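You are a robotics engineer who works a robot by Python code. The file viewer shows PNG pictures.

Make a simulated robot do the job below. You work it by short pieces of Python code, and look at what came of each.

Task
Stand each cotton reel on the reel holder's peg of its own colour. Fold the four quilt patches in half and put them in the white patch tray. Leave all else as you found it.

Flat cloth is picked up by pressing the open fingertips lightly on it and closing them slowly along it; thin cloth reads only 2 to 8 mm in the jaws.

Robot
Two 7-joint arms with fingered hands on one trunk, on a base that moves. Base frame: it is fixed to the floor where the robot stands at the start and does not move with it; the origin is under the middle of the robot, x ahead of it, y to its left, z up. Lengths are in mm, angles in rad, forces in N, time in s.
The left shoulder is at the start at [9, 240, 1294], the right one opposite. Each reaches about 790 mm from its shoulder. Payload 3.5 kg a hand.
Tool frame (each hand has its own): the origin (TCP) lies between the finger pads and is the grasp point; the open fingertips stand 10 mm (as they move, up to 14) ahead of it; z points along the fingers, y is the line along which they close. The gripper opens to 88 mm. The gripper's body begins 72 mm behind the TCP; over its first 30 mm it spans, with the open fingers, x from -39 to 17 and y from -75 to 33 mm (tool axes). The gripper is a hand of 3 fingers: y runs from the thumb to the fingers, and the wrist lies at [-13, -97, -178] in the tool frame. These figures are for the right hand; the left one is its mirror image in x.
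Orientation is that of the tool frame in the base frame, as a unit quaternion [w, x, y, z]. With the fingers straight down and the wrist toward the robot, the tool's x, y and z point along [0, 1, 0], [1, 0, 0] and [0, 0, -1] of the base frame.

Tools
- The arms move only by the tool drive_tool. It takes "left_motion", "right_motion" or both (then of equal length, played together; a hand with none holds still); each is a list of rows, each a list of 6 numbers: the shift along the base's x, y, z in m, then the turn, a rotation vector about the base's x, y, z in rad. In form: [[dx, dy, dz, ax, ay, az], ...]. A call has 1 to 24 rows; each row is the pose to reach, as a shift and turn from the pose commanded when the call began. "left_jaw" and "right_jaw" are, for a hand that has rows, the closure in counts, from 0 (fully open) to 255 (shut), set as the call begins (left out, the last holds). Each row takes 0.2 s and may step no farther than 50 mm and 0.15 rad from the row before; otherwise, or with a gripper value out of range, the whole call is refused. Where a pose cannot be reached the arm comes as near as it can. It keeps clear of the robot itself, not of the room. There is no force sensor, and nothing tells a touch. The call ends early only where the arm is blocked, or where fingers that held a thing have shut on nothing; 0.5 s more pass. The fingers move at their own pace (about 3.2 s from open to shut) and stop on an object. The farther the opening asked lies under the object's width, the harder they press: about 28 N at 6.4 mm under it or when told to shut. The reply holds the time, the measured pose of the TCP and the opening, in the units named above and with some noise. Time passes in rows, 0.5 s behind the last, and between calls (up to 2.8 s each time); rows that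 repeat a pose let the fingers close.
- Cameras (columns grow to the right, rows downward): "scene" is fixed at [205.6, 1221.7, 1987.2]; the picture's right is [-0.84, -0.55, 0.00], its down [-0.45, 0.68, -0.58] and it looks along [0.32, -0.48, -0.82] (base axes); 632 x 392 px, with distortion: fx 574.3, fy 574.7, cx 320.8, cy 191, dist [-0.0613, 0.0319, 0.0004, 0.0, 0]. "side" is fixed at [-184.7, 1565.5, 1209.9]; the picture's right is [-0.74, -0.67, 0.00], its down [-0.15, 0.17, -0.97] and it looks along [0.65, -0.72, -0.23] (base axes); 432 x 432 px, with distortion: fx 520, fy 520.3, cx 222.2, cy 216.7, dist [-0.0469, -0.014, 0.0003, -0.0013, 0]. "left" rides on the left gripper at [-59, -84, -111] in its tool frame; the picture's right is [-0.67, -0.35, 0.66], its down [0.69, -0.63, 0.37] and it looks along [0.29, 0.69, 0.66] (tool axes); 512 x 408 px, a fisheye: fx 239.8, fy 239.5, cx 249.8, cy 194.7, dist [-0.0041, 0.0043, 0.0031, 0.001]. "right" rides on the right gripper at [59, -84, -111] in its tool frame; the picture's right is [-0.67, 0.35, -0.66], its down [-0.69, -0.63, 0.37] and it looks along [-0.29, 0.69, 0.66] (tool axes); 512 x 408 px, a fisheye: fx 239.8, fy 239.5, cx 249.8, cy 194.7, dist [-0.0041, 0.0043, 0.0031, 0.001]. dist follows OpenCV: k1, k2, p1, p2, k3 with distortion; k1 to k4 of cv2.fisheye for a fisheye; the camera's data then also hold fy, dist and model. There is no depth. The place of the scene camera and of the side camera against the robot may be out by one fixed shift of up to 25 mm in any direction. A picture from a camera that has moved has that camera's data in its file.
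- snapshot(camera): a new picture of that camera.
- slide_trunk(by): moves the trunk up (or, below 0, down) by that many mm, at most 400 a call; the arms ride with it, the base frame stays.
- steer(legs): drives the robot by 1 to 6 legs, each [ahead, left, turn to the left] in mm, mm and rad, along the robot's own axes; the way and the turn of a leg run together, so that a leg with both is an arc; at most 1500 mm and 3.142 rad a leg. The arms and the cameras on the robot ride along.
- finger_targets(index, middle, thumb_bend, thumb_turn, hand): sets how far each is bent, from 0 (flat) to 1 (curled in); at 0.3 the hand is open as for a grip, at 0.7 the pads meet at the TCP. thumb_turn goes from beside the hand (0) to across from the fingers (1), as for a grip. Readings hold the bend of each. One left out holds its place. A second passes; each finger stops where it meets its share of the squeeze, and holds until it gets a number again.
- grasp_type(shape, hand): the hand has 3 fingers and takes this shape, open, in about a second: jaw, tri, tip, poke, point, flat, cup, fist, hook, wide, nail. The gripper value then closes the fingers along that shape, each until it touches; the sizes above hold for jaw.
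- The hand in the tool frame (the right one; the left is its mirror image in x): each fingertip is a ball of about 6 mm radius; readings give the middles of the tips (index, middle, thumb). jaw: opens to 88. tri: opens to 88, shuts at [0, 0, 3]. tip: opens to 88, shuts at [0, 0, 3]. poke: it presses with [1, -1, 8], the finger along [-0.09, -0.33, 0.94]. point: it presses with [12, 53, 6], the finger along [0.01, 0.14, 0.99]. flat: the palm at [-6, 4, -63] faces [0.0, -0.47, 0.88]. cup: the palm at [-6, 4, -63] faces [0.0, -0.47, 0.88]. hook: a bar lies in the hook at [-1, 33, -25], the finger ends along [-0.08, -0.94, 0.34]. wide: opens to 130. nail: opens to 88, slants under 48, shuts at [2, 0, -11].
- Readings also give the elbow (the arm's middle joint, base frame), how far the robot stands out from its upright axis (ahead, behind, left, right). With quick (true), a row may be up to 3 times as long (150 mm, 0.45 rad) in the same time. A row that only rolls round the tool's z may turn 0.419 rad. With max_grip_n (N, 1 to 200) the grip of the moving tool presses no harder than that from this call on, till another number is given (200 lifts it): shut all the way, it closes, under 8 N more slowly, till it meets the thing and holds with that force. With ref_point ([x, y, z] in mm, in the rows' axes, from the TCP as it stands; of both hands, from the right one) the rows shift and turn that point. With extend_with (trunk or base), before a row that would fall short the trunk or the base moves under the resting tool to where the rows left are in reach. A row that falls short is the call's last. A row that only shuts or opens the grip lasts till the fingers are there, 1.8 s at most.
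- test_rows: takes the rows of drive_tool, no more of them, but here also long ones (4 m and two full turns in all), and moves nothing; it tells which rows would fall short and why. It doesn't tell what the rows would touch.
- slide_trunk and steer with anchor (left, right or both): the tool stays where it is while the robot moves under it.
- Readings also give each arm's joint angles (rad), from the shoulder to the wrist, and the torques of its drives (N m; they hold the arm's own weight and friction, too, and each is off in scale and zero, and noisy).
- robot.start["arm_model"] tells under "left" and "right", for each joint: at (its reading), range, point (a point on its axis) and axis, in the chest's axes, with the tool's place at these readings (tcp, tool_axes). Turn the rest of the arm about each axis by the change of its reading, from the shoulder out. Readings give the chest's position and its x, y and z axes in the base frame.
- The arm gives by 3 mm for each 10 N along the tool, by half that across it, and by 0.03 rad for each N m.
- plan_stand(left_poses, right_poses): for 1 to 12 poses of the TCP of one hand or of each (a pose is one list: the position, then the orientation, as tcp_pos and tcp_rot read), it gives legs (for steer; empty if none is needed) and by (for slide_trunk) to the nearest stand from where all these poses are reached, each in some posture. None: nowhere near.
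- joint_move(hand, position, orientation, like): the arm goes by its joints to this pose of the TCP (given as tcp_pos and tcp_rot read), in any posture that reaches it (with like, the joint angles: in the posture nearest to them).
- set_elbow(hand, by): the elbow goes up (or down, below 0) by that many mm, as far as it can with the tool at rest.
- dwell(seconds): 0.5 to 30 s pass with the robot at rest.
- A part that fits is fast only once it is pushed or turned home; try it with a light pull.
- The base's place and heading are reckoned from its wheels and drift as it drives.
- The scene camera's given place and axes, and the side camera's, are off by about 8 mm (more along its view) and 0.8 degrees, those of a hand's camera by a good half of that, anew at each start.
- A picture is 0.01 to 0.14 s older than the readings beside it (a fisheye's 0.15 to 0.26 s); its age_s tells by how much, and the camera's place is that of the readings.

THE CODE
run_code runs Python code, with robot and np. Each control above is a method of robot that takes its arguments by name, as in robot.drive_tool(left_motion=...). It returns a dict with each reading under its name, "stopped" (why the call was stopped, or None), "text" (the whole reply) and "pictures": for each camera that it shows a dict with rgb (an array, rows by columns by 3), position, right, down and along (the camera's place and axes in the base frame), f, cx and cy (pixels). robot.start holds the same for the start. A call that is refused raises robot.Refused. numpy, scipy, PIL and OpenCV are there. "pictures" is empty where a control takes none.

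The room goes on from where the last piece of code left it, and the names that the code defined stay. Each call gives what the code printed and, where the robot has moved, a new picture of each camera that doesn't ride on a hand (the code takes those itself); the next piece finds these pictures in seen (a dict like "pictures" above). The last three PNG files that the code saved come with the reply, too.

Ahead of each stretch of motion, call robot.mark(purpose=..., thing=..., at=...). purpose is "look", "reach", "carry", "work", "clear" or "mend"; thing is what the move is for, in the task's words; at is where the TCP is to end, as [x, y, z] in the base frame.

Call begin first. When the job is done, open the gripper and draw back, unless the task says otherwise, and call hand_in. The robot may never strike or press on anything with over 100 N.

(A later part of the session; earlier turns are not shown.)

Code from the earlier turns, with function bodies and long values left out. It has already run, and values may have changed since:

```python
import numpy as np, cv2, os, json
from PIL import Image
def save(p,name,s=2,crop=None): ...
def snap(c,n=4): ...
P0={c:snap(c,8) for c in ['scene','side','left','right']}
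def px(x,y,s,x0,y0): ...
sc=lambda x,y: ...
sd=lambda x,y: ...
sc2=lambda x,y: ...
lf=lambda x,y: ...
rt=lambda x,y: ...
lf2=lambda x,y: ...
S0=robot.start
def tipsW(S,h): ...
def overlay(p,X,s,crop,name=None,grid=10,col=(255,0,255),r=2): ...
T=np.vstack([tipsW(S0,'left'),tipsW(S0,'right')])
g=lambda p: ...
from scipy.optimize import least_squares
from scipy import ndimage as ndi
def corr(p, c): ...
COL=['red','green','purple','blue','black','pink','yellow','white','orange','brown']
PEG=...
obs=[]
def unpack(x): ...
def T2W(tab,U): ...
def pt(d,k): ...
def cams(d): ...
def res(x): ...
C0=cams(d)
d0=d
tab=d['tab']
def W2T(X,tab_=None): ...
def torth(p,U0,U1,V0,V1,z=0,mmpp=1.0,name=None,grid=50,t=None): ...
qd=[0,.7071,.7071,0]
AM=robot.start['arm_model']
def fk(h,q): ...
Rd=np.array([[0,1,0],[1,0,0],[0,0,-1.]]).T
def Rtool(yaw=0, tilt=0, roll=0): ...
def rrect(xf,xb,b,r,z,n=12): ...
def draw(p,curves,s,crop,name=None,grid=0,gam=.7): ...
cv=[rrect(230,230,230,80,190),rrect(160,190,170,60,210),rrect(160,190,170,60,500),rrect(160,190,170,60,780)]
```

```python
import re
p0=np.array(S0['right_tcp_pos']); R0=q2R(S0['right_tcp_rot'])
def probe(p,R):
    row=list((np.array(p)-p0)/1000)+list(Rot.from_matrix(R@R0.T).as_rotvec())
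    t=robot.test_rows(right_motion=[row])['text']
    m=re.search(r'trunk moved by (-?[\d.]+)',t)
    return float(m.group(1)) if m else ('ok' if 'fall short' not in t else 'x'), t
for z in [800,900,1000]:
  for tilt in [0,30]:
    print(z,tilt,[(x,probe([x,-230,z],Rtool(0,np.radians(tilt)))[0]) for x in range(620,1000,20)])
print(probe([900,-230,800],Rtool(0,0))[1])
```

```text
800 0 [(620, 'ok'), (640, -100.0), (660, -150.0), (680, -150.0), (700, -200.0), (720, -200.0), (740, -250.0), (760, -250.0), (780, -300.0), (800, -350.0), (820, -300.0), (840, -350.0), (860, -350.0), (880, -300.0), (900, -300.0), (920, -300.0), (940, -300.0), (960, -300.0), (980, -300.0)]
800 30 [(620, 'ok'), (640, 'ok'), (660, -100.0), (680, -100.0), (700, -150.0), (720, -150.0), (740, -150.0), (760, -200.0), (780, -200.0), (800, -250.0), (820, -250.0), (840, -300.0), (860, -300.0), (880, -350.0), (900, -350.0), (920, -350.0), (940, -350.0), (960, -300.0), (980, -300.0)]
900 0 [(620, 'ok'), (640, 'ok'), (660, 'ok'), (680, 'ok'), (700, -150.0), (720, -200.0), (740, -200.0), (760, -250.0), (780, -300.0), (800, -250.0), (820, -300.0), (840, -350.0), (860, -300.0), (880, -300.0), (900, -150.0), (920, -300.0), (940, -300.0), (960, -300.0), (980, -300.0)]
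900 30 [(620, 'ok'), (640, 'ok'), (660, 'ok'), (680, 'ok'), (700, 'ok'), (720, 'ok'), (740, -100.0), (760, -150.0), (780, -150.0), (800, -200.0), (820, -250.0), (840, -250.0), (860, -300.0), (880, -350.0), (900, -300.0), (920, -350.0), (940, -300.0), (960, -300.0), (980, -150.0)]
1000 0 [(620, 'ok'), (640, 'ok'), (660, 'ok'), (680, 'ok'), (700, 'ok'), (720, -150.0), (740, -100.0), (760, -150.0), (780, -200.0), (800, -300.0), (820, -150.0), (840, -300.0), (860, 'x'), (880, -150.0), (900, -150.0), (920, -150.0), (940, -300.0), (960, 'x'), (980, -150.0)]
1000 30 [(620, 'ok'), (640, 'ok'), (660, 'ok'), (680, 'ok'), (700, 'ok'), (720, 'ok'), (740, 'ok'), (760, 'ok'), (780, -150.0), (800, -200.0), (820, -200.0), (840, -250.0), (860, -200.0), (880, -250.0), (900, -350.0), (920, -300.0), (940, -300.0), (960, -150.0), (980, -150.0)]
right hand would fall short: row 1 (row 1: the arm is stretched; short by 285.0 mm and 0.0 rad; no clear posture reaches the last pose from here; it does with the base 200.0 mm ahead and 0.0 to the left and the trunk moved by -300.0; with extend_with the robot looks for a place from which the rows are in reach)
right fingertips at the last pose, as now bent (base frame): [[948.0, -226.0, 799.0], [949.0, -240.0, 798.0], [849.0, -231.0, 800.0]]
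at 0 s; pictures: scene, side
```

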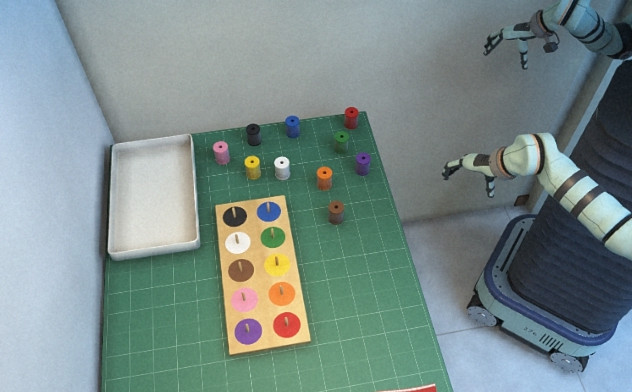

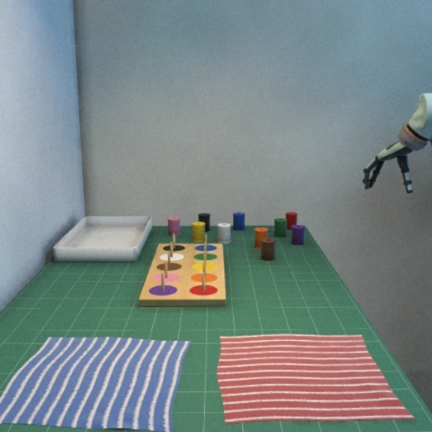

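```python
LOG=[]; ST=dict(S0)
def upd(r):
    ST.update({k:v for k,v in r.items() if k!='pictures'}); LOG.append({k:v for k,v in r.items() if k!='pictures'}); return r
def R2(a): return np.array([[np.cos(a),-np.sin(a)],[np.sin(a),np.cos(a)]])
def leg(dxy,th):
    v=R2(-th/2)@np.array(dxy,float)/np.sinc(th/2/np.pi); return [float(v[0]),float(v[1]),float(th)]
goal=T2W(tab,[-220,578,0])[:2]; th=tab[3]+np.radians(5); print(goal,th)
l1=leg(goal*.55,th); l2=list(R2(-th)@(goal*.45))+[0.]
robot.mark(purpose='reach',thing='cotton reels',at=[float(v) for v in np.r_[goal+R2(th)@[403,43],927]])
r=upd(robot.slide_trunk(by=-100)); print(r['text'])
r=upd(robot.steer(legs=[l1,[float(v) for v in l2]])); print(r['text'])
P1={c:snap(c,8) for c in ['scene','side','left','right']}; S1=dict(ST)
save(P1['left'],'a.png',2); save(P1['right'],'b.png',2);
```

```text
[148.5 446.5] 0.8418469340708182
time: 1.8
left_tcp_pos: [324.9, 414.5, 885.6]
left_tcp_rot: [-0.001, 0.707, 0.707, -0.002]
left_gripper_width: 87.7
left_shape: jaw
left_bend: [0.3, 0.3, 0.3, 0.97]
left_fingertips: [[-5.1, 49.0, 2.4], [8.7, 50.2, 3.0], [-0.1, -50.0, 1.8]]
left_joint angles: [-0.532, 1.306, 0.208, 2.272, 1.054, -0.969, 0.913]
left_joint torques: [1.8, 7.92, 4.87, 1.62, -0.19, 0.23, 0.0]
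left_elbow: [-32.0, 530.0, 1131.0]
right_tcp_pos: [402.1, 43.0, 928.2]
right_tcp_rot: [0.0, 0.707, 0.707, -0.001]
right_gripper_width: 87.7
right_shape: jaw
right_bend: [0.3, 0.3, 0.3, 0.97]
right_fingertips: [[4.8, 49.3, 2.4], [-9.5, 50.6, 2.6], [0.4, -49.8, 1.0]]
right_joint angles: [0.667, -0.026, -0.773, 1.95, 0.869, -2.548, 1.918]
right_joint torques: [8.45, -2.75, 2.02, 3.77, -0.28, -0.09, -0.03]
right_elbow: [217.0, -190.0, 943.0]
trunk travel left (down, up): [-266.0, 188.0]
robot x, y, heading: [-1.5, 0.6, -0.0]
stands out: [470.0, 250.0, 600.0, 300.0]
chest position: [0.1, 2.2, 1190.6]
chest axes: [[0.9954, -0.0002, -0.096], [0.0, 1.0, -0.0018], [0.096, 0.0018, 0.9954]]
time: 6.3
left_tcp_pos: [24.4, 965.3, 884.1]
left_tcp_rot: [0.0, 0.344, 0.939, -0.002]
left_gripper_width: 87.7
left_shape: jaw
left_bend: [0.3, 0.3, 0.3, 0.97]
left_fingertips: [[-5.1, 49.0, 2.4], [8.7, 50.2, 3.0], [-0.1, -50.0, 1.8]]
left_joint angles: [-0.534, 1.3, 0.206, 2.271, 1.049, -0.965, 0.908]
left_joint torques: [1.07, 7.86, 5.26, 2.1, -0.19, 0.13, 0.07]
left_elbow: [-294.0, 765.0, 1130.0]
right_tcp_pos: [358.6, 784.4, 927.2]
right_tcp_rot: [0.001, 0.344, 0.939, -0.002]
right_gripper_width: 87.7
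right_shape: jaw
right_bend: [0.3, 0.3, 0.3, 0.97]
right_fingertips: [[4.8, 49.3, 2.4], [-9.5, 50.6, 2.6], [0.4, -49.8, 1.0]]
right_joint angles: [0.667, -0.024, -0.775, 1.946, 0.867, -2.543, 1.918]
right_joint torques: [8.33, -3.61, 2.34, 4.29, -0.24, -0.17, 0.06]
right_elbow: [417.0, 492.0, 943.0]
trunk travel left (down, up): [-267.0, 188.0]
robot x, y, heading: [128.9, 450.8, 0.873]
stands out: [470.0, 250.0, 600.0, 300.0]
chest position: [130.0, 451.2, 1190.6]
chest axes: [[0.6431, 0.7597, -0.0965], [-0.7634, 0.646, -0.002], [0.0608, 0.075, 0.9953]]
at 6 s; pictures: scene, side, a.png, b.png
```

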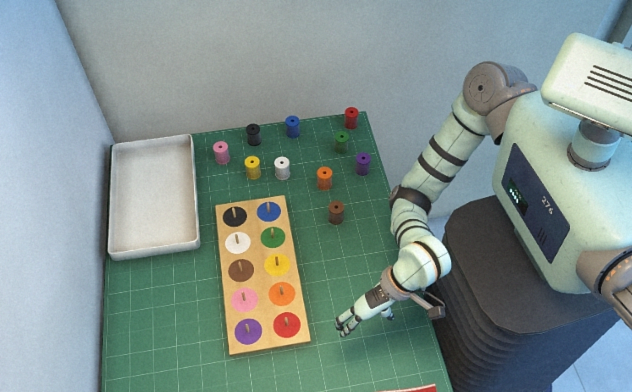

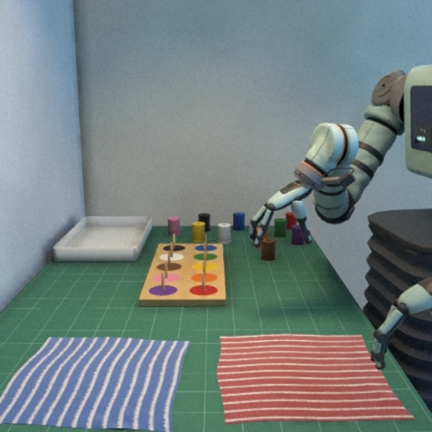

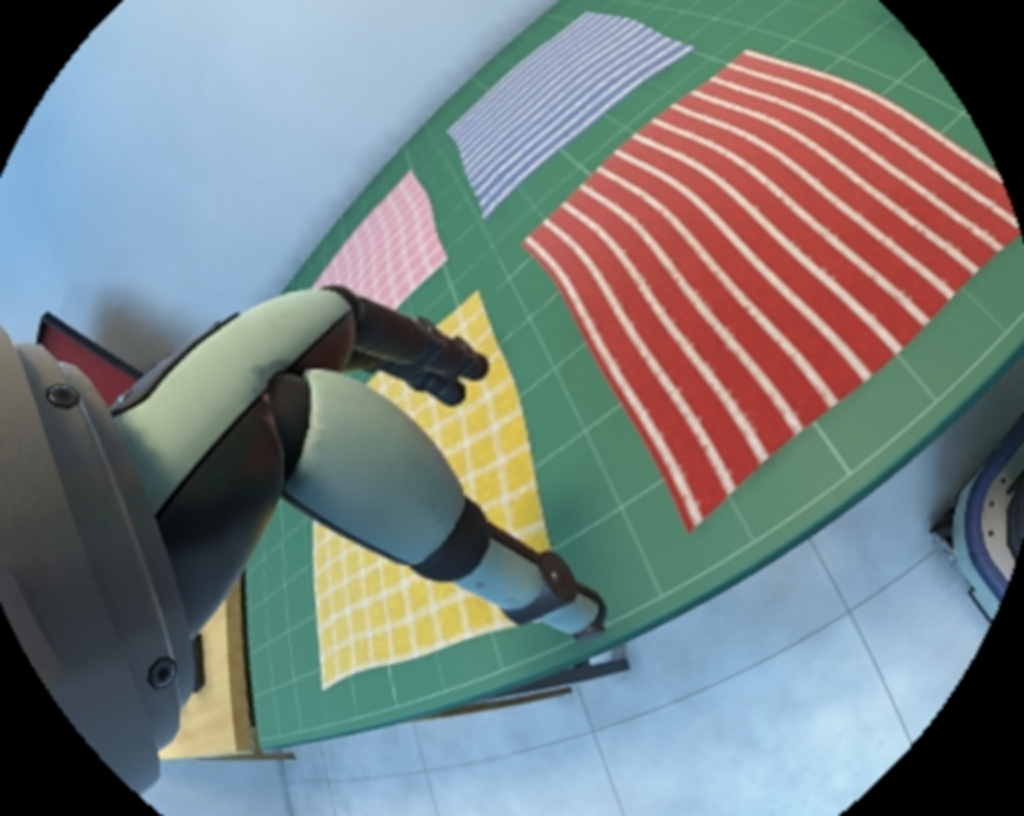

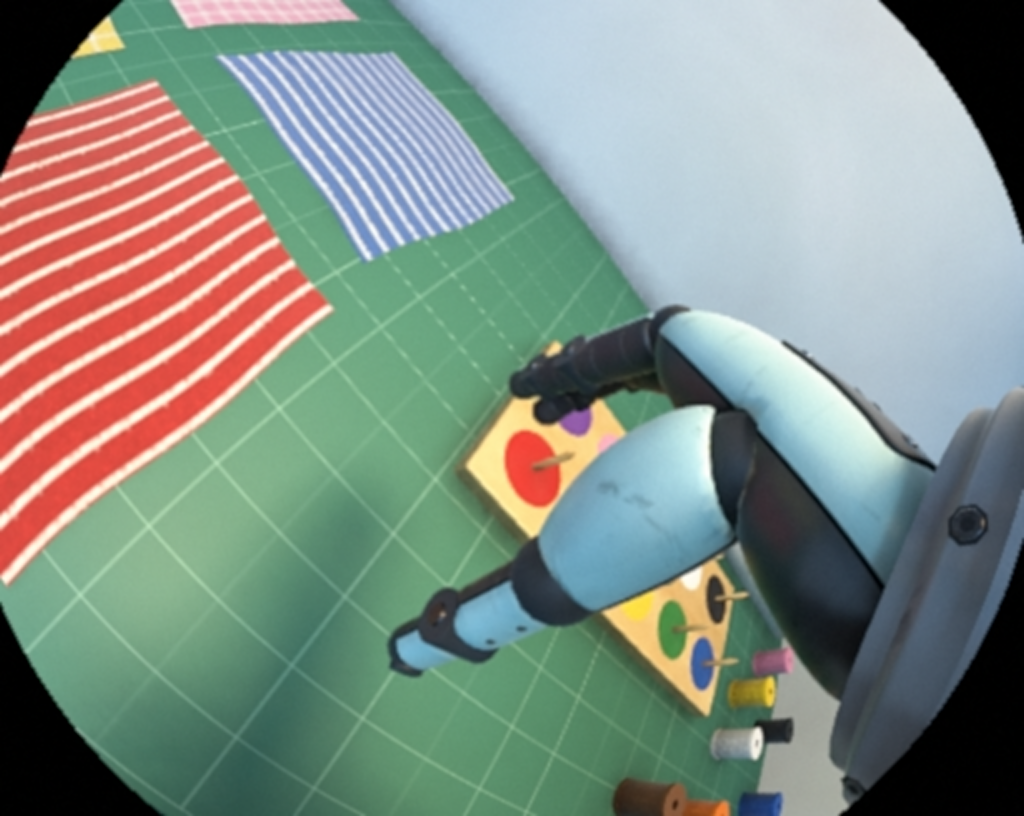

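```python
def Rz(a): return Rot.from_rotvec([0,0,a]).as_matrix()
def toT(p,t):
    q=dict(p); R=Rz(t[3]).T; q['position']=R@(np.array(p['position'])-t[:3])
    q['right'],q['down'],q['along']=camR(p)@R.T; return q
TI=np.zeros(4)
def tor(pT,U0,U1,V0,V1,z=0,mmpp=1.,name=None,grid=50): return torth(pT,U0,U1,V0,V1,z,mmpp,name,grid,TI)
def samp(im,uv):
    return np.stack([ndi.map_coordinates(im[...,k],[uv[...,1],uv[...,0]],order=3,mode='constant',cval=0,prefilter=False) for k in range(3)],-1)
def coef(p):
    if 'coef' not in p: p['coef']=np.stack([ndi.spline_filter(p['rgb'][...,k].astype(float)) for k in range(3)],-1)
    return p['coef']
G=dict(gu=9.,gv=5.,pu=49.7,pv=49.6)
def gridfeat(pT,search=6.,seg=24,maxmm=3.5,Vmax=1500):
    im=coef(pT); out=[]; h,w=im.shape[:2]
    for ax in (0,1):
        lines=range(0,14) if ax==0 else range(0,int(Vmax/49.6))
        cells=range(0,int(Vmax/49.6)) if ax==0 else range(0,14)
        for i in lines:
            c=(G['gu']+i*G['pu']) if ax==0 else (G['gv']+i*G['pv'])
            for j in cells:
                m=(G['gv']+(j+.5)*G['pv']) if ax==0 else (G['gu']+(j+.5)*G['pu'])
                mk=lambda a,b: np.stack([a,b,0*a] if ax==0 else [b,a,0*a],-1)
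                X=mk(np.array([c,c+1,c]),np.array([m,m,m+1]))
                if (X[0]-pT['position'])@pT['along']<0.15*np.linalg.norm(X[0]-pT['position']): continue
                u=proj(pT,X)
                if not(6<u[0,0]<w-7 and 6<u[0,1]<h-7): continue
                t=u[2]-u[0]; t/=np.linalg.norm(t); n=u[1]-u[0]; mmpx=1/abs(n[0]*t[1]-n[1]*t[0])
                if mmpx>maxmm: continue
                dd=max(2.6*mmpx,2.2); W=search+dd; st=mmpx/4; o=np.arange(-W,W+1e-6,st); k=int(round(dd/st))
                A,B=np.meshgrid(c+o,m+np.linspace(-seg/2-4,seg/2+4,17))
                uv=proj(pT,mk(A,B).reshape(-1,3)).reshape(*A.shape,2); S=samp(im,uv)
                grn=(S[...,1]>S[...,0]*1.08+3)&(S[...,1]>S[...,2]*1.02)&(S[...,1]>45)
                if grn.mean()<.93: continue
                pr=S.sum(-1).mean(0); pr=ndi.gaussian_filter1d(pr,2)
                rs=pr[k:-k]-np.maximum(pr[:-2*k],pr[2*k:])*.0-(pr[:-2*k]+pr[2*k:])/2
                b=np.argmax(rs)
                if b in(0,len(rs)-1) or rs[b]<7: continue
                if abs(pr[b]-pr[b+2*k])>.7*rs[b]: continue
                f=.5*(rs[b-1]-rs[b+1])/(rs[b-1]-2*rs[b]+rs[b+1]); cc=c+o[k+b]+f*st
                out.append((ax,i,*proj(pT,mk(np.array([cc]),np.array([m])))[0],mmpx))
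    return np.array(out).reshape(-1,5)
tabs=[tab.copy(),tab.copy()]; tabs[0][2]=tabs[1][2]=782
CC={c:d0[c].copy() for c in ['scene','side','left','right']}
for c in ['scene','side']: CC[c][:3]+=camR(P0[c])@d0['shift']
for P in (P0,P1):
    for c in P: coef(P[c])
def showgrid(pT,F,name,s=2):
    cv=[np.linspace([G['gu']+i*G['pu'],0,0],[G['gu']+i*G['pu'],1450,0],60) for i in range(15)]+[np.linspace([0,G['gv']+i*G['pv'],0],[700,G['gv']+i*G['pv'],0],40) for i in range(30)]
    im=save(pT,None,s)
    for X in cv:
        u=np.clip((proj(pT,X)+.5)*s-.5,-3000,3000); cv2.polylines(im,[(u*16).astype(np.int32)],False,(255,0,255),1,cv2.LINE_AA,4)
    for f in F: cv2.circle(im,(int((f[2]+.5)*s),int((f[3]+.5)*s)),2,(255,255,0),-1)
    Image.fromarray(im).save(name)
for c,nm in [('left','a.png'),('right','b.png')]:
    pT=toT(corr(P1[c],CC[c]),tabs[1]); F=gridfeat(pT,15); print(c,len(F)); showgrid(pT,F,nm)
tor(toT(corr(P1['left'],CC['left']),tabs[1]),-200,800,500,1900,0,1,'c.png');
```

```text
left 46
right 107
at 6 s; pictures: a.png, b.png, c.png
```

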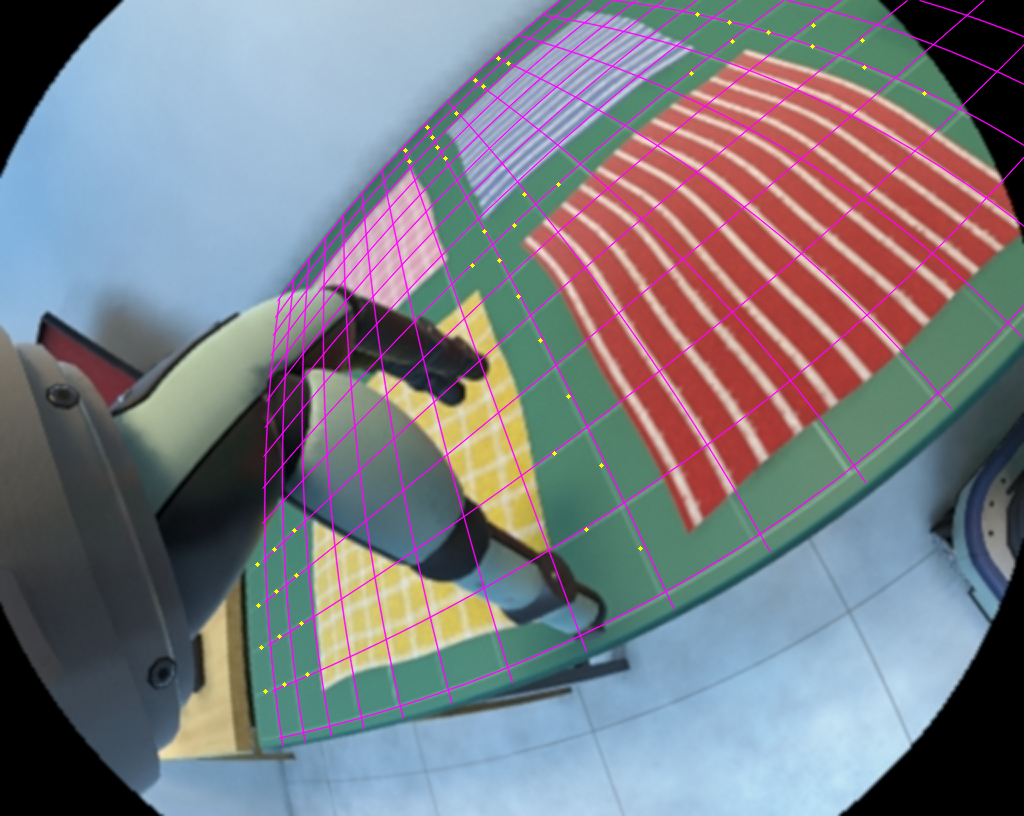

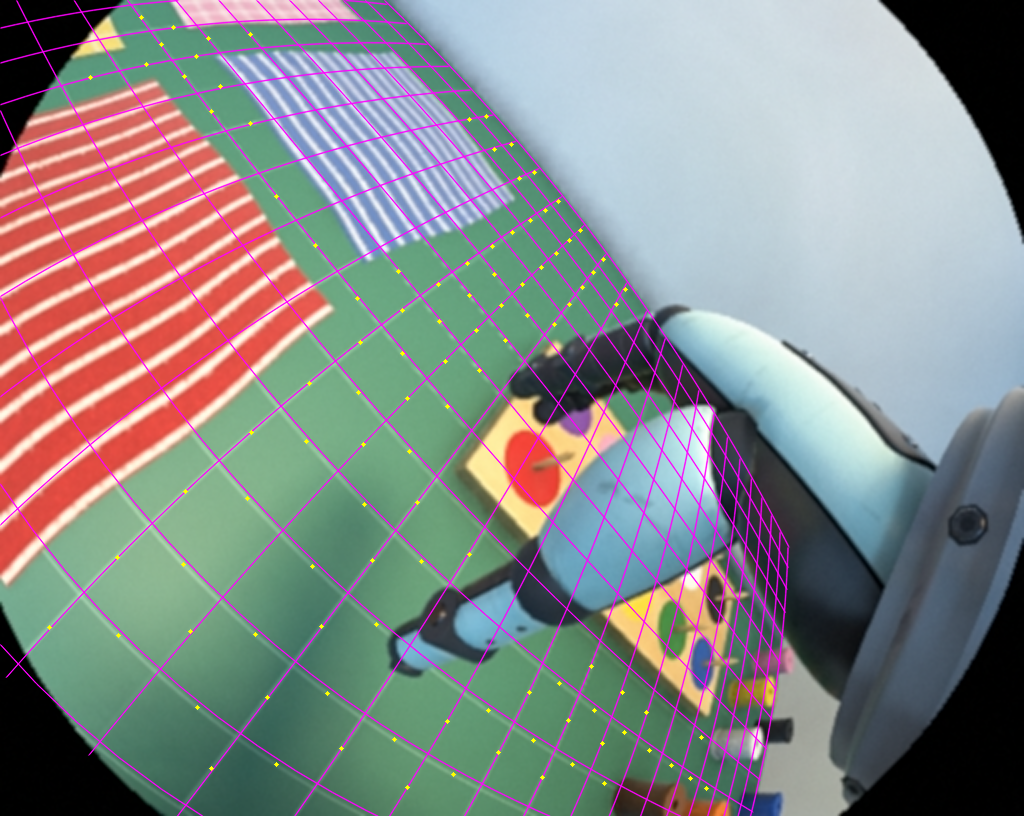

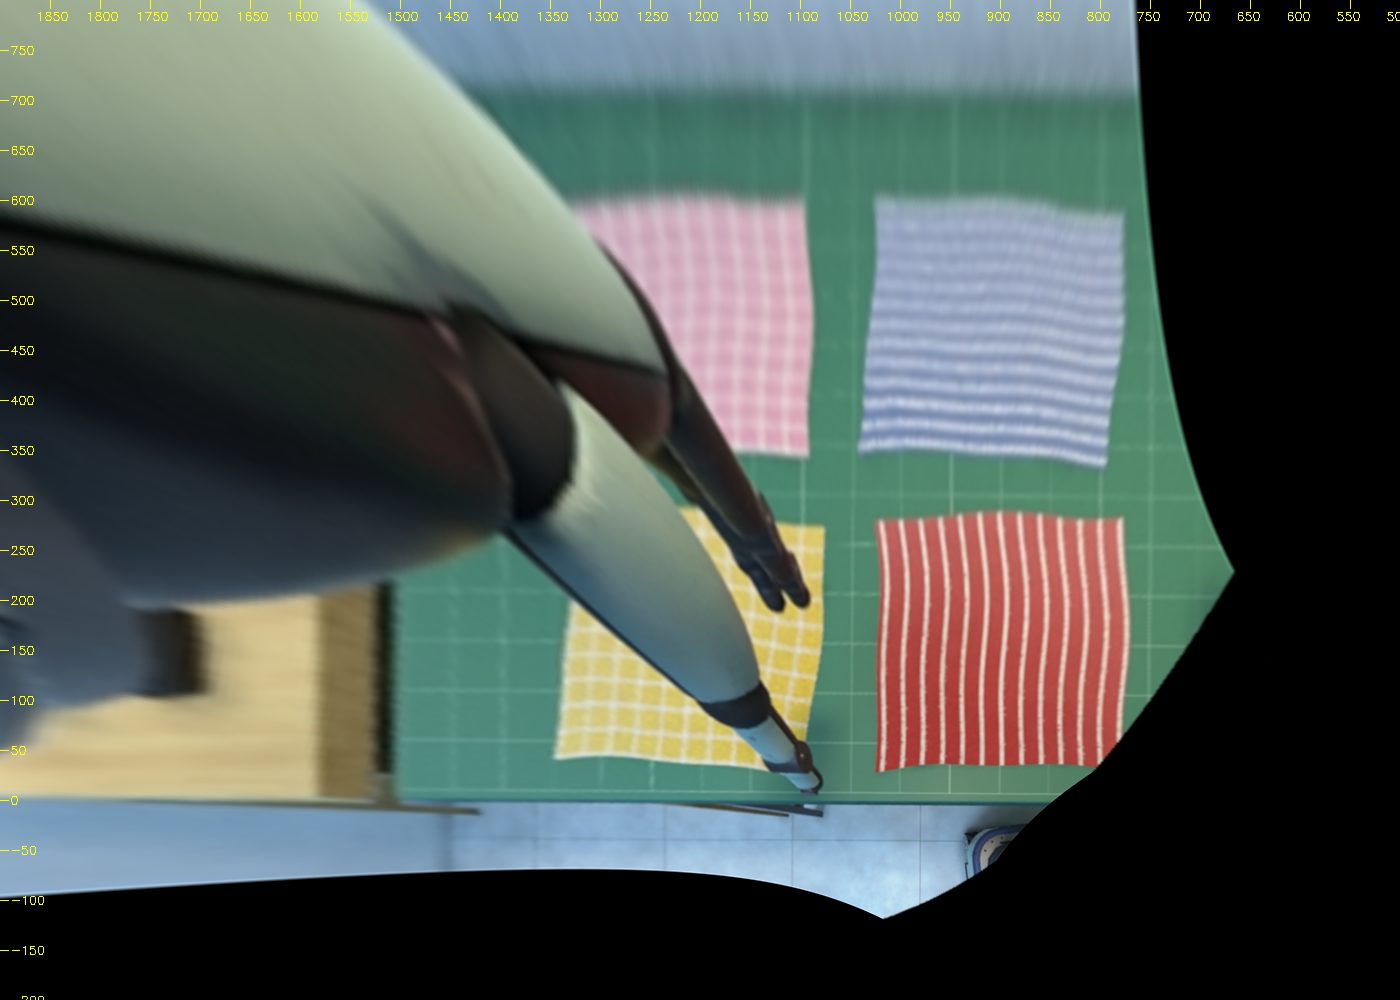

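```python
M=dict(hold=d0['hold'].copy(),rd=29.6,rh=49.,reel={k:v.copy() for k,v in d0['reel'].items()})
M['hold'][3]=14
def pegxy(k,hold=None):
    u,v,an,z,pu,pv,ph=M['hold'] if hold is None else hold; i,j=PEG[k]
    return np.array([u+i*pu*np.cos(an)-j*pv*np.sin(an),v+i*pu*np.sin(an)+j*pv*np.cos(an)])
REF={}
def chroma(c): c=np.maximum(c,1); return c/np.sum(c,-1,keepdims=True)
def discfeat(pT,search=5.,skip=(),n=36):
    im=coef(pT); out=[]; h,w=im.shape[:2]; z=M['hold'][3]
    for k in PEG:
        if k in skip: continue
        c=pegxy(k); rows=[]
        for a in np.arange(n)*2*np.pi/n:
            e=np.array([np.cos(a),np.sin(a)]); t=np.array([-e[1],e[0]])
            X=np.array([[*(c+e*M['rd']),z],[*(c+e*(M['rd']+1)),z],[*(c+e*M['rd']+t),z]]); u=proj(pT,X)
            if not(6<u[0,0]<w-7 and 6<u[0,1]<h-7): continue
            tt=u[2]-u[0]; tt/=np.linalg.norm(tt); nn=u[1]-u[0]; mmpx=1/abs(nn[0]*tt[1]-nn[1]*tt[0])
            if mmpx>3.2: continue
            dd=2.3*mmpx; st=mmpx/4; o=np.arange(-search-dd,search+dd+1e-6,st); kk=int(round(dd/st))
            S=samp(im,proj(pT,np.c_[c+np.outer(M['rd']+o,e),np.full(len(o),z)]))
            gd=np.linalg.norm(ndi.gaussian_filter1d(S,2.5,axis=0,order=1),axis=1)[kk:-kk]; b=np.argmax(gd)
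            if b in(0,len(gd)-1): continue
            ci,co=S[b],S[b+2*kk]
            if not(co[0]>130 and co[0]>co[1]*.99 and .5<co[2]/co[0]<.88 and co[1]/co[0]>.72) or np.linalg.norm(ci-co)<35: continue
            f=.5*(gd[b-1]-gd[b+1])/(gd[b-1]-2*gd[b]+gd[b+1]); rr=M['rd']+o[kk+b]+f*st
            rows.append((COL.index(k),*proj(pT,[*(c+e*rr),z])[0],mmpx,*ci))
        if len(rows)>=8:
            rows=np.array(rows); med=np.median(rows[:,4:],0); ok=np.linalg.norm(rows[:,4:]-med,axis=1)<30
            out+=list(rows[ok,:4])
    return np.array(out).reshape(-1,4)
def blob(pT,uv,rad,search=3):
    # centre of a dark spot of radius rad px near uv
    im=pT['rgb'].max(-1) if False else pT['rgb'].sum(-1); s=6; R=int(np.ceil(rad*2.2+search+3)); x0,y0=int(round(uv[0]))-R,int(round(uv[1]))-R
    if x0<0 or y0<0 or x0+2*R+1>im.shape[1] or y0+2*R+1>im.shape[0]: return None
    a=cv2.resize(im[y0:y0+2*R+1,x0:x0+2*R+1].astype(np.float32),None,fx=s,fy=s,interpolation=cv2.INTER_CUBIC)
    dg=np.log(ndi.gaussian_filter(a,rad*s*.9)+10)-np.log(ndi.gaussian_filter(a,rad*s*.6)+10)
    yy,xx=np.mgrid[:a.shape[0],:a.shape[1]]; X=(xx+.5)/s-.5+x0; Y=(yy+.5)/s-.5+y0
    dg[np.hypot(X-uv[0],Y-uv[1])>search]=-9; i=np.unravel_index(np.argmax(dg),dg.shape)
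    if np.hypot(X[i]-uv[0],Y[i]-uv[1])>search-.3 or dg[i]<.03: return None
    return np.array([X[i],Y[i]])
PICS=[]
def addpic(p,cam,stand,pts=(),tips=(),S=None):
    PICS.append(dict(p=p,cam=cam,stand=stand,pts=list(pts),tips=list(tips),d=np.zeros(6),S=S,skip=())); return PICS[-1]
def picT(q,CC_=None,tabs_=None,d=None):
    CC_=CC_ or CC; tabs_=tabs if tabs_ is None else tabs_
    return toT(corr(q['p'],CC_[q['cam']]+(q['d'] if d is None else d)),tabs_[q['stand']])
for c in P0:
    addpic(P0[c],c,0,[(k,np.array(uv),s_) for cc,k,uv,s_ in obs if cc==c and k[0] in('reel','peg') or (cc==c=='side' and k[0]=='disc')],[(T[k[1]],np.array(uv),s_) for cc,k,uv,s_ in obs if cc==c and k[0]=='tip'])
for c in ['left','right']: addpic(P1[c],c,1)
def feats(q,search=6):
    pT=picT(q); q['g']=gridfeat(pT,search); q['dc']=discfeat(pT,min(search,7),q['skip']) if q['cam']!='side' else np.zeros((0,4))
def picres(q,pT,Gv,Mv):
    r=[]
    F=q['g']
    if len(F):
        X=onz(pT,F[:,2:4],0); e=np.where(F[:,0]==0,X[:,0]-Gv['gu']-F[:,1]*Gv['pu'],X[:,1]-Gv['gv']-F[:,1]*Gv['pv'])
        r.append(e/np.hypot(F[:,4]*.2,.2))
    F=q['dc']
    if len(F):
        X=onz(pT,F[:,1:3],Mv['hold'][3]); cs=np.array([pegxy(k,Mv['hold']) for k in COL])[F[:,0].astype(int)]
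        r.append((np.linalg.norm(X[:,:2]-cs,axis=1)-Mv['rd'])/(F[:,3]*.35))
    for k,uv,s_ in q['pts']:
        X=[*Mv['reel'][k[1]],Mv['rh']] if k[0]=='reel' else [*pegxy(k[1],Mv['hold']),Mv['hold'][3]+(Mv['hold'][6] if k[0]=='peg' else 0)]
        r.append((proj(pT,X)[0]-uv)/s_)
    return np.concatenate(r) if r else np.zeros(0)
CN=['scene','side','left','right']
def BA(pics=None,verbose=True):
    pics=PICS if pics is None else pics
    ns=len(tabs); hp=[q for q in pics if q['cam'] in('left','right')]
    x0=np.concatenate([CC[c] for c in CN]+[[tabs[0][2]]]+[t[[0,1,3]] for t in tabs]+[[G['pu'],G['pv'],M['rd'],M['rh']],M['hold']]+[M['reel'][k] for k in COL]+[q['d'] for q in hp])
    def un(x):
        cc={c:x[6*i:6*i+6] for i,c in enumerate(CN)}; i=25
        tb=[np.array([x[i+3*j],x[i+3*j+1],x[24],x[i+3*j+2]]) for j in range(ns)]; i+=3*ns
        g_=dict(G,pu=x[i],pv=x[i+1]); m=dict(rd=x[i+2],rh=x[i+3],hold=x[i+4:i+11],reel=dict(zip(COL,x[i+11:i+31].reshape(10,2)))); i+=31
        return cc,tb,g_,m,x[i:].reshape(-1,6)
    rob=lambda r: r/ (1+(r/2.)**2)**.35
    def f(x,parts=False):
        cc,tb,g_,m,ds=un(x); r=[]; j=0; pr=[]
        for q in pics:
            dd=np.zeros(6)
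            if q['cam'] in('left','right'): dd=ds[j]; j+=1
            a=picres(q,picT(q,cc,tb,dd),g_,m); pr.append(a); r.append(rob(a))
            for X,uv,s_ in q['tips']: r.append((proj(corr(q['p'],cc[q['cam']]),X)[0]-uv)/s_)
        if parts: return pr
        for c in CN: r.append(cc[c]/([15,15,15,.01,.01,.01] if c in('scene','side') else [4,4,7,.006,.006,.006]))
        r.append((ds/[.5,.5,.5,.0015,.0015,.0015]).ravel())
        r.append(np.concatenate([(m['reel'][k]-M['reel'][k])/20 for k in COL])); r.append(np.concatenate([(a-b)/[50,50,50,.1] for a,b in zip(tb,tabs)]))
        return np.concatenate(r)
    s=least_squares(f,x0,x_scale='jac',max_nfev=15); cc,tb,g_,m,ds=un(s.x)
    CC.update(cc); tabs[:]=tb; G.update(g_); M.update(m)
    for q,dd in zip(hp,ds): q['d']=dd
    sg=un(np.sqrt(np.diag(np.linalg.inv(s.jac.T@s.jac))))
    if verbose:
      with np.printoptions(precision=4):
        for c in CN: print(c,CC[c],sg[0][c])
        print('tabs',tabs,sg[1]); print(G,sg[2]['pu']); print({k:M[k] for k in('hold','rd','rh')},sg[3]['hold'],sg[3]['rh'])
        for q,a in zip(pics,f(s.x,True)): print(q['cam'],q['stand'],len(q['g']),len(q['dc']),'mad',np.median(np.abs(a)).round(2),'out',(np.abs(a)>3).sum(),q['d'])
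      print({k:v.round(1).tolist() for k,v in M['reel'].items()})
import time; t0=time.time()
for q in PICS: feats(q,10)
BA(verbose=False)
for q in PICS: feats(q,4)
BA(); print(time.time()-t0)
```

```text
scene [ 8.5398  2.5699 13.971   0.0115  0.0105  0.0006] [2.1951 1.5092 3.0289 0.0009 0.0013 0.0016]
side [ 8.5567  9.4325  4.5176 -0.0061 -0.0055 -0.0031] [2.736  0.7785 3.257  0.0004 0.0019 0.0007]
left [ 0.5198  1.1386  2.4119 -0.0095  0.0047 -0.0049] [0.4316 0.4387 0.6631 0.0017 0.0014 0.0015]
right [-0.7761 -4.3429 10.0835  0.0001  0.0078 -0.001 ] [0.3754 0.3776 0.7636 0.0016 0.0014 0.0015]
tabs [array([707.4254, 172.9518, 779.6367,   0.7545]), array([703.9676, 166.5756, 779.6367,   0.7483])] [array([1.1648, 0.8133, 0.8463, 0.0019]), array([2.1637, 1.7596, 0.8463, 0.002 ])]
{'gu': 9.0, 'gv': 5.0, 'pu': np.float64(50.00031251838981), 'pv': np.float64(50.076722690223015)} 0.12057513635451561
{'hold': array([317.8549, 306.3618,   0.0001,  18.3752,  84.0331,  75.0943,  39.7734]), 'rd': np.float64(29.585638398021015), 'rh': np.float64(50.313777870887236)} [0.7479 0.7369 0.0005 0.1721 0.231  0.183  0.6414] 0.274600681885252
scene 0 190 351 mad 0.29 out 0 [0. 0. 0. 0. 0. 0.]
side 0 112 0 mad 0.24 out 0 [0. 0. 0. 0. 0. 0.]
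left 0 71 10 mad 0.39 out 2 [ 0.1254  0.0611 -0.3839  0.     -0.0005  0.0008]
right 0 28 0 mad 0.51 out 2 [-0.3728 -0.197  -0.0768  0.0006 -0.0006  0.0005]
left 1 61 0 mad 0.33 out 4 [ 0.0499 -0.0364  0.4464 -0.0007  0.0009 -0.0013]
right 1 111 89 mad 0.51 out 4 [-0.3473  0.401   0.0874 -0.001  -0.0001 -0.0006]
{'red': [53.8, 43.2], 'green': [97.9, 125.0], 'purple': [58.1, 206.3], 'blue': [217.8, 46.7], 'black': [326.0, 56.5], 'pink': [416.7, 103.5], 'yellow': [341.0, 168.3], 'white': [266.5, 184.3], 'orange': [165.1, 235.6], 'brown': [156.5, 342.8]}
15.21244192123413
at 6 s; pictures: none, as the robot has not moved
```

```python
def curtab(): return tabs[-1]
def TW(X): return T2W(curtab(),X)
def WT(X): return W2T(X,curtab())
def poseT(h,S=None):
    S=S or ST; return WT(S[h+'_tcp_pos']),Rz(curtab()[3]).T@q2R(S[h+'_tcp_rot'])
def chestT(S=None):
    S=S or ST; return WT(S['chest position']),Rz(curtab()[3]).T@np.array(S['chest axes']).T
def RT(yaw=0,tilt=0,roll=0): return Rtool(*np.radians([yaw,tilt,roll]))
def ik(h,p,R,q0,chest=None,it=60,mid=0.0):
    cp,cR=chest or chestT(); p=cR.T@(np.array(p)-cp); R=cR.T@R; q=np.array(q0,float); rg=np.array(AM[h]['range'])
    for i in range(it):
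        a,Ra,pts,ax=fk(h,q); e=np.r_[(p-a)/300,Rot.from_matrix(R@Ra.T).as_rotvec()]
        J=np.vstack([np.cross(ax,a-pts).T/300,ax.T]); Ji=J.T@np.linalg.inv(J@J.T+1e-3*np.eye(6))
        gq=-((q-rg.mean(1))/(np.diff(rg)[:,0]/2))**5*mid*(i<it-8)
        dq=Ji@e+(np.eye(7)-Ji@J)@gq; dq*=min(1,.3/max(np.abs(dq).max(),1e-9)); q=np.clip(q+dq,rg[:,0],rg[:,1])
        if mid==0 and np.abs(e).max()<1e-4: break
    a,Ra,pts,ax=fk(h,q)
    return q,np.linalg.norm(p-a)+300*np.linalg.norm(Rot.from_matrix(R@Ra.T).as_rotvec()),pts@cR.T+cp,np.minimum(q-rg[:,0],rg[:,1]-q)
print('robot',WT([*ST['robot x, y, heading'][:2],0]),np.degrees(ST['robot x, y, heading'][2]-curtab()[3]))
print(poseT('right'))
q0=ST['right_joint angles']; print(ik('right',*poseT('right'),q0)[2])
for nm,xy,zs in [(k,M['reel'][k],(32,125)) for k in COL]+[('peg '+k,pegxy(k),(50,125)) for k in ['black','purple','blue','red','brown']]:
    row=[]
    for yaw in (-30,-15,0,15,30,45):
        o=[ik('right',[*xy,z],RT(yaw),q0,mid=.3,it=50) for z in zs]
        row.append('%d:%s'%(yaw,'%.2f/%d'%(min(a[3].min() for a in o),min(a[2][3][1] for a in o)) if max(a[1] for a in o)<1 else 'x'))
    print(nm,row)
```

```text
robot [-228.1  599.6 -779.6] 7.145618740176779
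(array([167.3, 687.8, 147.6]), array([[-0.1,  1. , -0. ],
       [ 1. ,  0.1, -0. ],
       [-0. , -0. , -1. ]]))
[[-167.5  429.6  408.4]
 [-146.9  365.5  411.4]
 [-102.   378.7  334.1]
 [  13.   434.4  164. ]
 [  43.9  516.7  202.6]
 [  73.1  664.2  325.7]
 [ 105.9  668.   281.8]]
red ['-30:0.36/118', '-15:0.18/73', '0:0.10/64', '15:0.14/62', '30:0.65/69', '45:0.63/65']
green ['-30:0.19/93', '-15:0.25/71', '0:0.33/61', '15:0.36/61', '30:0.52/69', '45:0.63/68']
purple ['-30:x', '-15:x', '0:0.02/60', '15:0.10/60', '30:0.18/61', '45:0.27/67']
blue ['-30:0.74/79', '-15:0.80/67', '0:0.90/66', '15:1.01/87', '30:0.94/97', '45:0.78/100']
black ['-30:1.11/116', '-15:1.13/111', '0:1.02/112', '15:0.84/120', '30:0.57/132', '45:x']
pink ['-30:0.79/168', '-15:0.73/162', '0:0.57/163', '15:x', '30:x', '45:x']
yellow ['-30:0.89/134', '-15:0.91/123', '0:0.97/118', '15:1.06/119', '30:1.10/128', '45:0.91/142']
white ['-30:0.56/108', '-15:0.59/99', '0:0.64/88', '15:0.72/82', '30:0.83/89', '45:0.95/103']
orange ['-30:0.14/100', '-15:0.16/87', '0:0.21/70', '15:0.28/65', '30:0.37/65', '45:0.47/66']
brown ['-30:0.04/245', '-15:0.02/133', '0:0.03/105', '15:0.07/91', '30:0.14/81', '45:0.22/78']
peg black ['-30:1.03/220', '-15:1.00/194', '0:1.02/181', '15:1.08/176', '30:1.15/180', '45:0.99/193']
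peg purple ['-30:0.48/441', '-15:0.60/400', '0:0.70/370', '15:0.77/349', '30:0.81/338', '45:0.81/337']
peg blue ['-30:0.63/182', '-15:0.62/149', '0:0.64/136', '15:0.69/129', '30:0.77/127', '45:0.88/133']
peg red ['-30:0.26/437', '-15:0.49/389', '0:0.73/342', '15:0.84/312', '30:0.85/295', '45:0.89/288']
peg brown ['-30:0.73/331', '-15:0.91/283', '0:1.01/256', '15:1.03/242', '30:1.09/237', '45:1.09/242']
at 6 s; pictures: none, as the robot has not moved
```

```python
from scipy.spatial.transform import Slerp
def path(p0,R0,wps,step=42,astep=.125,blend=40,last=None,first=None,n=None):
    # wps: list of (pos,R); corners rounded; returns poses row by row
    P=[np.array(p0,float)]+[np.array(w[0],float) for w in wps]; Rs=[R0]+[w[1] for w in wps]
    rv=[Rot.from_matrix(R@R0.T).as_rotvec() for R in Rs]; K=step/astep
    Z=[np.r_[p,r*K] for p,r in zip(P,rv)]; pts=[Z[0]]
    for i in range(1,len(Z)-1):
        a,b=Z[i-1]-Z[i],Z[i+1]-Z[i]; la,lb=np.linalg.norm(a),np.linalg.norm(b)
        bl=blend[i-1] if isinstance(blend,(list,tuple)) else blend
        A=Z[i]+a/max(la,1e-9)*min(bl,la*.5); B=Z[i]+b/max(lb,1e-9)*min(bl,lb*.5)
        pts+=[(1-t)**2*A+2*t*(1-t)*Z[i]+t*t*B for t in np.linspace(0,1,15)]
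    pts.append(Z[-1]); pts=np.array(pts); dz=np.diff(pts,axis=0)
    ds=np.maximum(np.linalg.norm(dz[:,:3],axis=1),np.linalg.norm(dz[:,3:],axis=1)); s=np.r_[0,np.cumsum(ds+1e-9)]; L=s[-1]
    f0=first or step*.45; l0=last or step*.3
    def prof(n): 
        i=np.arange(n); return np.minimum(np.minimum(f0*1.7**i,l0*1.7**(n-1-i)),step)
    if n is None:
        n=1
        while prof(n).sum()<L: n+=1
    w=prof(n); ss=np.cumsum(w)/w.sum()*L
    Q=np.stack([np.interp(ss,s,pts[:,k]) for k in range(6)],1)
    return [(z[:3],Rot.from_rotvec(z[3:]/K).as_matrix()@R0) for z in Q]
CMD={}
def torows(p0,R0,poses):
    B=Rz(curtab()[3]); return [[float(v) for v in np.r_[B@(p-p0)/1000,B@Rot.from_matrix(R@R0.T).as_rotvec()]] for p,R in poses]
def brief(r,hs=('right',)):
    out='t=%.1f stopped=%s'%(r['time'],r['stopped'])
    for h in hs:
        p,R=poseT(h,r); e=''
        if h in CMD: e=' err %s %.3f'%(np.round(p-CMD[h][0],1),np.linalg.norm(Rot.from_matrix(R@CMD[h][1].T).as_rotvec()))
        out+='\n %s %s%s w=%.1f elbow %s q=%s'%(h,p.round(1),e,r[h+'_gripper_width'],WT(r[h+'_elbow']).round(0),np.round(r[h+'_joint angles'],2).tolist())
    extra=[l for l in r['text'].split('\n') if not re.match(r'(time|left_|right_|trunk travel|robot x|stands out|chest )',l)]
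    print(out+(''.join('\n  !! '+l for l in extra)))
def go(h,wps,jaw=None,force=None,usecmd=False,test=False,hold=0,quiet=False,**kw):
    p0,R0=CMD[h] if usecmd else poseT(h)
    ps=path(p0,R0,wps,**kw) if wps else []; ps+= [ps[-1] if ps else (p0,R0)]*hold
    rows=torows(p0,R0,ps); assert len(rows)<=24,len(rows)
    if test: print(len(rows),robot.test_rows(**{h+'_motion':rows})['text']); return ps
    a={h+'_motion':rows}
    if jaw is not None: a[h+'_jaw']=int(jaw)
    if force is not None: a['max_grip_n']=force
    r=upd(robot.drive_tool(**a)); CMD[h]=ps[-1]
    if not quiet or r['stopped']: brief(r,(h,))
    return r
def mark(purpose,thing,X): robot.mark(purpose=purpose,thing=thing,at=[round(float(v),1) for v in TW(X)])
cnt=lambda w:int(round(255*(1-w/88)))
def look(c,n=6,search=5,skip=(),add=True):
    p=snap(c,n); coef(p); q=dict(p=p,cam=c,stand=len(tabs)-1,pts=[],tips=[],d=np.zeros(6),S=dict(ST),skip=tuple(skip))
    feats(q,search)
    if add: PICS.append(q)
    return q
def tcp_for(xy,z,R,off=(-1.5,0)): 
    return np.array([xy[0],xy[1],z])-R@np.array([off[0],off[1],0])
R=RT(35); tgt=tcp_for(M['reel']['brown'],85,R)
go('right',[(tgt+[0,40,45],R),(tgt,R)],test=True)
mark('reach','brown cotton reel',tgt)
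go('right',[(tgt+[0,40,45],R),(tgt,R)],jaw=cnt(62),blend=60)
q=look('right'); print(len(q['g']),len(q['dc']))
def circ(c,r,z,n=40): a=np.linspace(0,2*np.pi,n+1); return np.c_[c[0]+r*np.cos(a),c[1]+r*np.sin(a),np.full(n+1,z)]
def model(q,name,s=2.5,crop=(0,0,512,408)):
    cv=[]
    for k in COL:
        cv+=[circ(M['reel'][k],18.5,M['rh']),circ(M['reel'][k],18.5,0),circ(pegxy(k),M['rd'],M['hold'][3]),np.array([[*pegxy(k),M['hold'][3]+M['hold'][6]]]),np.array([[*M['reel'][k],M['rh']]])]
    draw(picT(q),cv,s,crop,name,gam=.85)
model(q,'a.png')
```

```text
11 every row is in reach
right fingertips at the last pose, as now bent (base frame): [[590.0, 572.0, 864.0], [603.0, 570.0, 863.0], [574.0, 474.0, 865.0]]
t=9.7 stopped=None
 right [154.6 343.9  87. ] err [-1.  -0.1  2. ] 0.005 w=62.6 elbow [-152.  113.  238.] q=[-0.13, 0.97, -0.06, 2.29, 1.23, -1.27, 0.45]
  !! right joints allow a turn about the tool's z of: [1.92, -4.712]
86 144
at 10 s; pictures: scene, side, a.png
```

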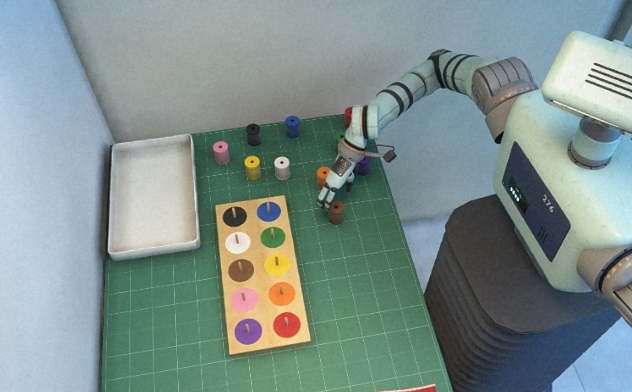

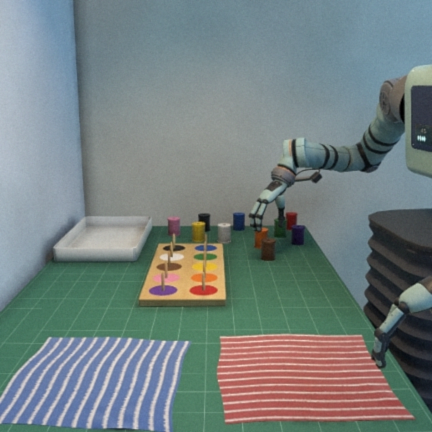

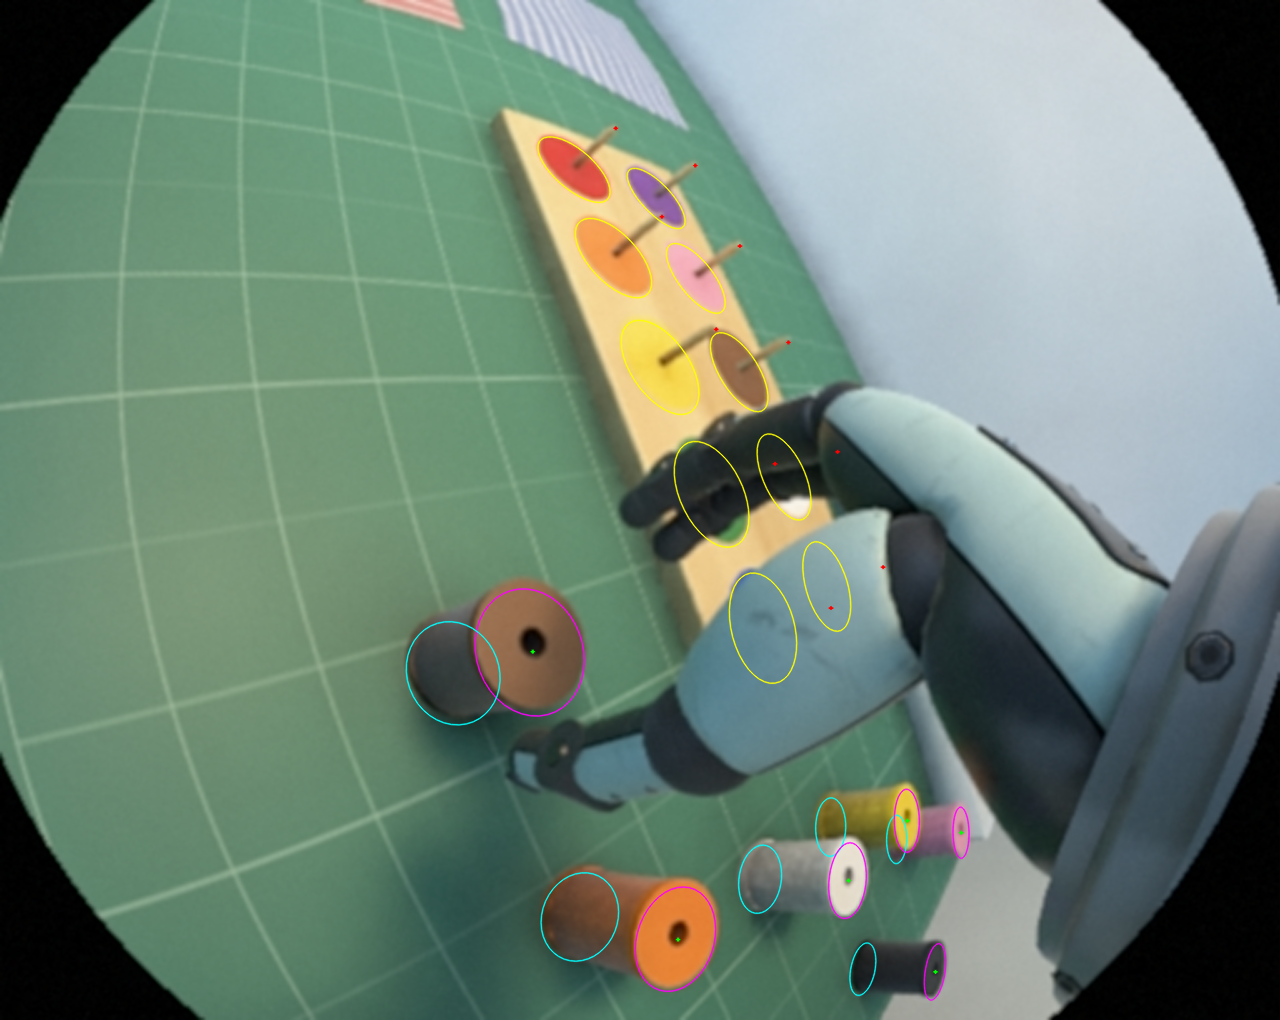

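```python
def holes(q,keys,search=6):
    pT=picT(q); q['pts']=[a for a in q['pts'] if a[0][0]!='reel']
    for k in keys:
        X=np.array([*M['reel'][k],M['rh']]); u=proj(pT,X)[0]; rad=3.6*240/np.linalg.norm(X-pT['position'])
        b=blob(pT,u,rad,search)
        if b is not None: q['pts'].append((('reel',k),b,.4)); print(k,(b-u).round(1),(onz(pT,b,M['rh'])[0]-X).round(1))
holes(q,['brown','orange','white','yellow'])
def camintool(h,S,p): 
    R=q2R(S[h+'_tcp_rot']); return R.T@(p['position']-np.array(S[h+'_tcp_pos'])),camR(p)@R
for a in PICS:
    if a['cam']=='right': print(camintool('right',a['S'] or (S0 if a['stand']==0 else S1),a['p']))
r=robot.snapshot(camera='right'); print(r.keys(), r['pictures']['right']['position'],q['p']['position'])
BA()
model(q,'a.png',4,(140,30,400,408))
```

```text
brown [ 0.1 -4.1] [1.4 2.7 0. ]
orange [ 0.2 -2.8] [1.3 2.1 0. ]
white [-0.  -1.8] [1.1 2.  0. ]
yellow [-0.1 -2. ] [1.6 2.6 0. ]
(array([  58.8,  -84.8, -111. ]), array([[-0.7,  0.3, -0.7],
       [-0.7, -0.6,  0.4],
       [-0.3,  0.7,  0.7]]))
(array([  59.2,  -84.8, -110.9]), array([[-0.7,  0.3, -0.7],
       [-0.7, -0.6,  0.4],
       [-0.3,  0.7,  0.7]]))
(array([  59.3,  -84.4, -110.8]), array([[-0.7,  0.3, -0.7],
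       [-0.7, -0.6,  0.4],
       [-0.3,  0.7,  0.7]]))
dict_keys(['stopped', 'text', 'taken', 'pictures']) [507.2 453.5 977. ] [507.2 453.5 977. ]
scene [11.6228  4.1055 18.6677  0.0127  0.0096 -0.    ] [1.8703 1.3273 1.7437 0.0008 0.0012 0.0014]
side [11.8364  9.2615  9.1315 -0.0059 -0.0065 -0.0033] [2.3064 0.6573 1.8938 0.0004 0.0016 0.0006]
left [ 0.5419  0.8464  2.1962 -0.0105  0.0046 -0.0059] [0.4203 0.417  0.6492 0.0015 0.0013 0.0013]
right [-0.9211 -4.2704  9.6961  0.0012  0.0079 -0.002 ] [0.3369 0.3409 0.6836 0.0012 0.0011 0.0012]
tabs [array([706.1104, 173.606 , 780.7563,   0.7555]), array([703.1975, 169.7634, 780.7563,   0.75  ])] [array([0.7252, 0.7317, 0.5644, 0.0016]), array([1.1131, 0.9264, 0.5644, 0.0013])]
{'gu': 9.0, 'gv': 5.0, 'pu': np.float64(49.787882021528745), 'pv': np.float64(49.907830365345774)} 0.06371119208841494
{'hold': array([316.5084, 305.4536,   0.0001,  18.3368,  83.6932,  74.8428,  39.5747]), 'rd': np.float64(29.43236687358485), 'rh': np.float64(50.19266334709803)} [0.4    0.39   0.0004 0.104  0.1473 0.097  0.6296] 0.22047789593411074
scene 0 190 351 mad 0.29 out 0 [0. 0. 0. 0. 0. 0.]
side 0 112 0 mad 0.22 out 0 [0. 0. 0. 0. 0. 0.]
left 0 71 10 mad 0.38 out 2 [ 0.1472 -0.0226 -0.325   0.0003 -0.0003  0.0009]
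right 0 28 0 mad 0.51 out 1 [-0.4491 -0.3635 -0.0041  0.0005 -0.0008  0.0008]
left 1 61 0 mad 0.38 out 4 [ 0.0541 -0.1182  0.3842 -0.0008  0.0008 -0.0014]
right 1 111 89 mad 0.53 out 4 [-0.4742  0.0129  0.2777 -0.0007 -0.0006 -0.0007]
right 1 86 144 mad 0.34 out 1 [-0.1098  0.2728 -0.278   0.0004  0.0003 -0.0003]
{'red': [53.5, 43.1], 'green': [97.5, 124.6], 'purple': [57.8, 205.7], 'blue': [217.0, 46.6], 'black': [324.6, 56.7], 'pink': [415.1, 103.3], 'yellow': [339.7, 168.1], 'white': [265.3, 183.7], 'orange': [164.4, 234.9], 'brown': [155.8, 342.2]}
at 10 s; pictures: a.png
```

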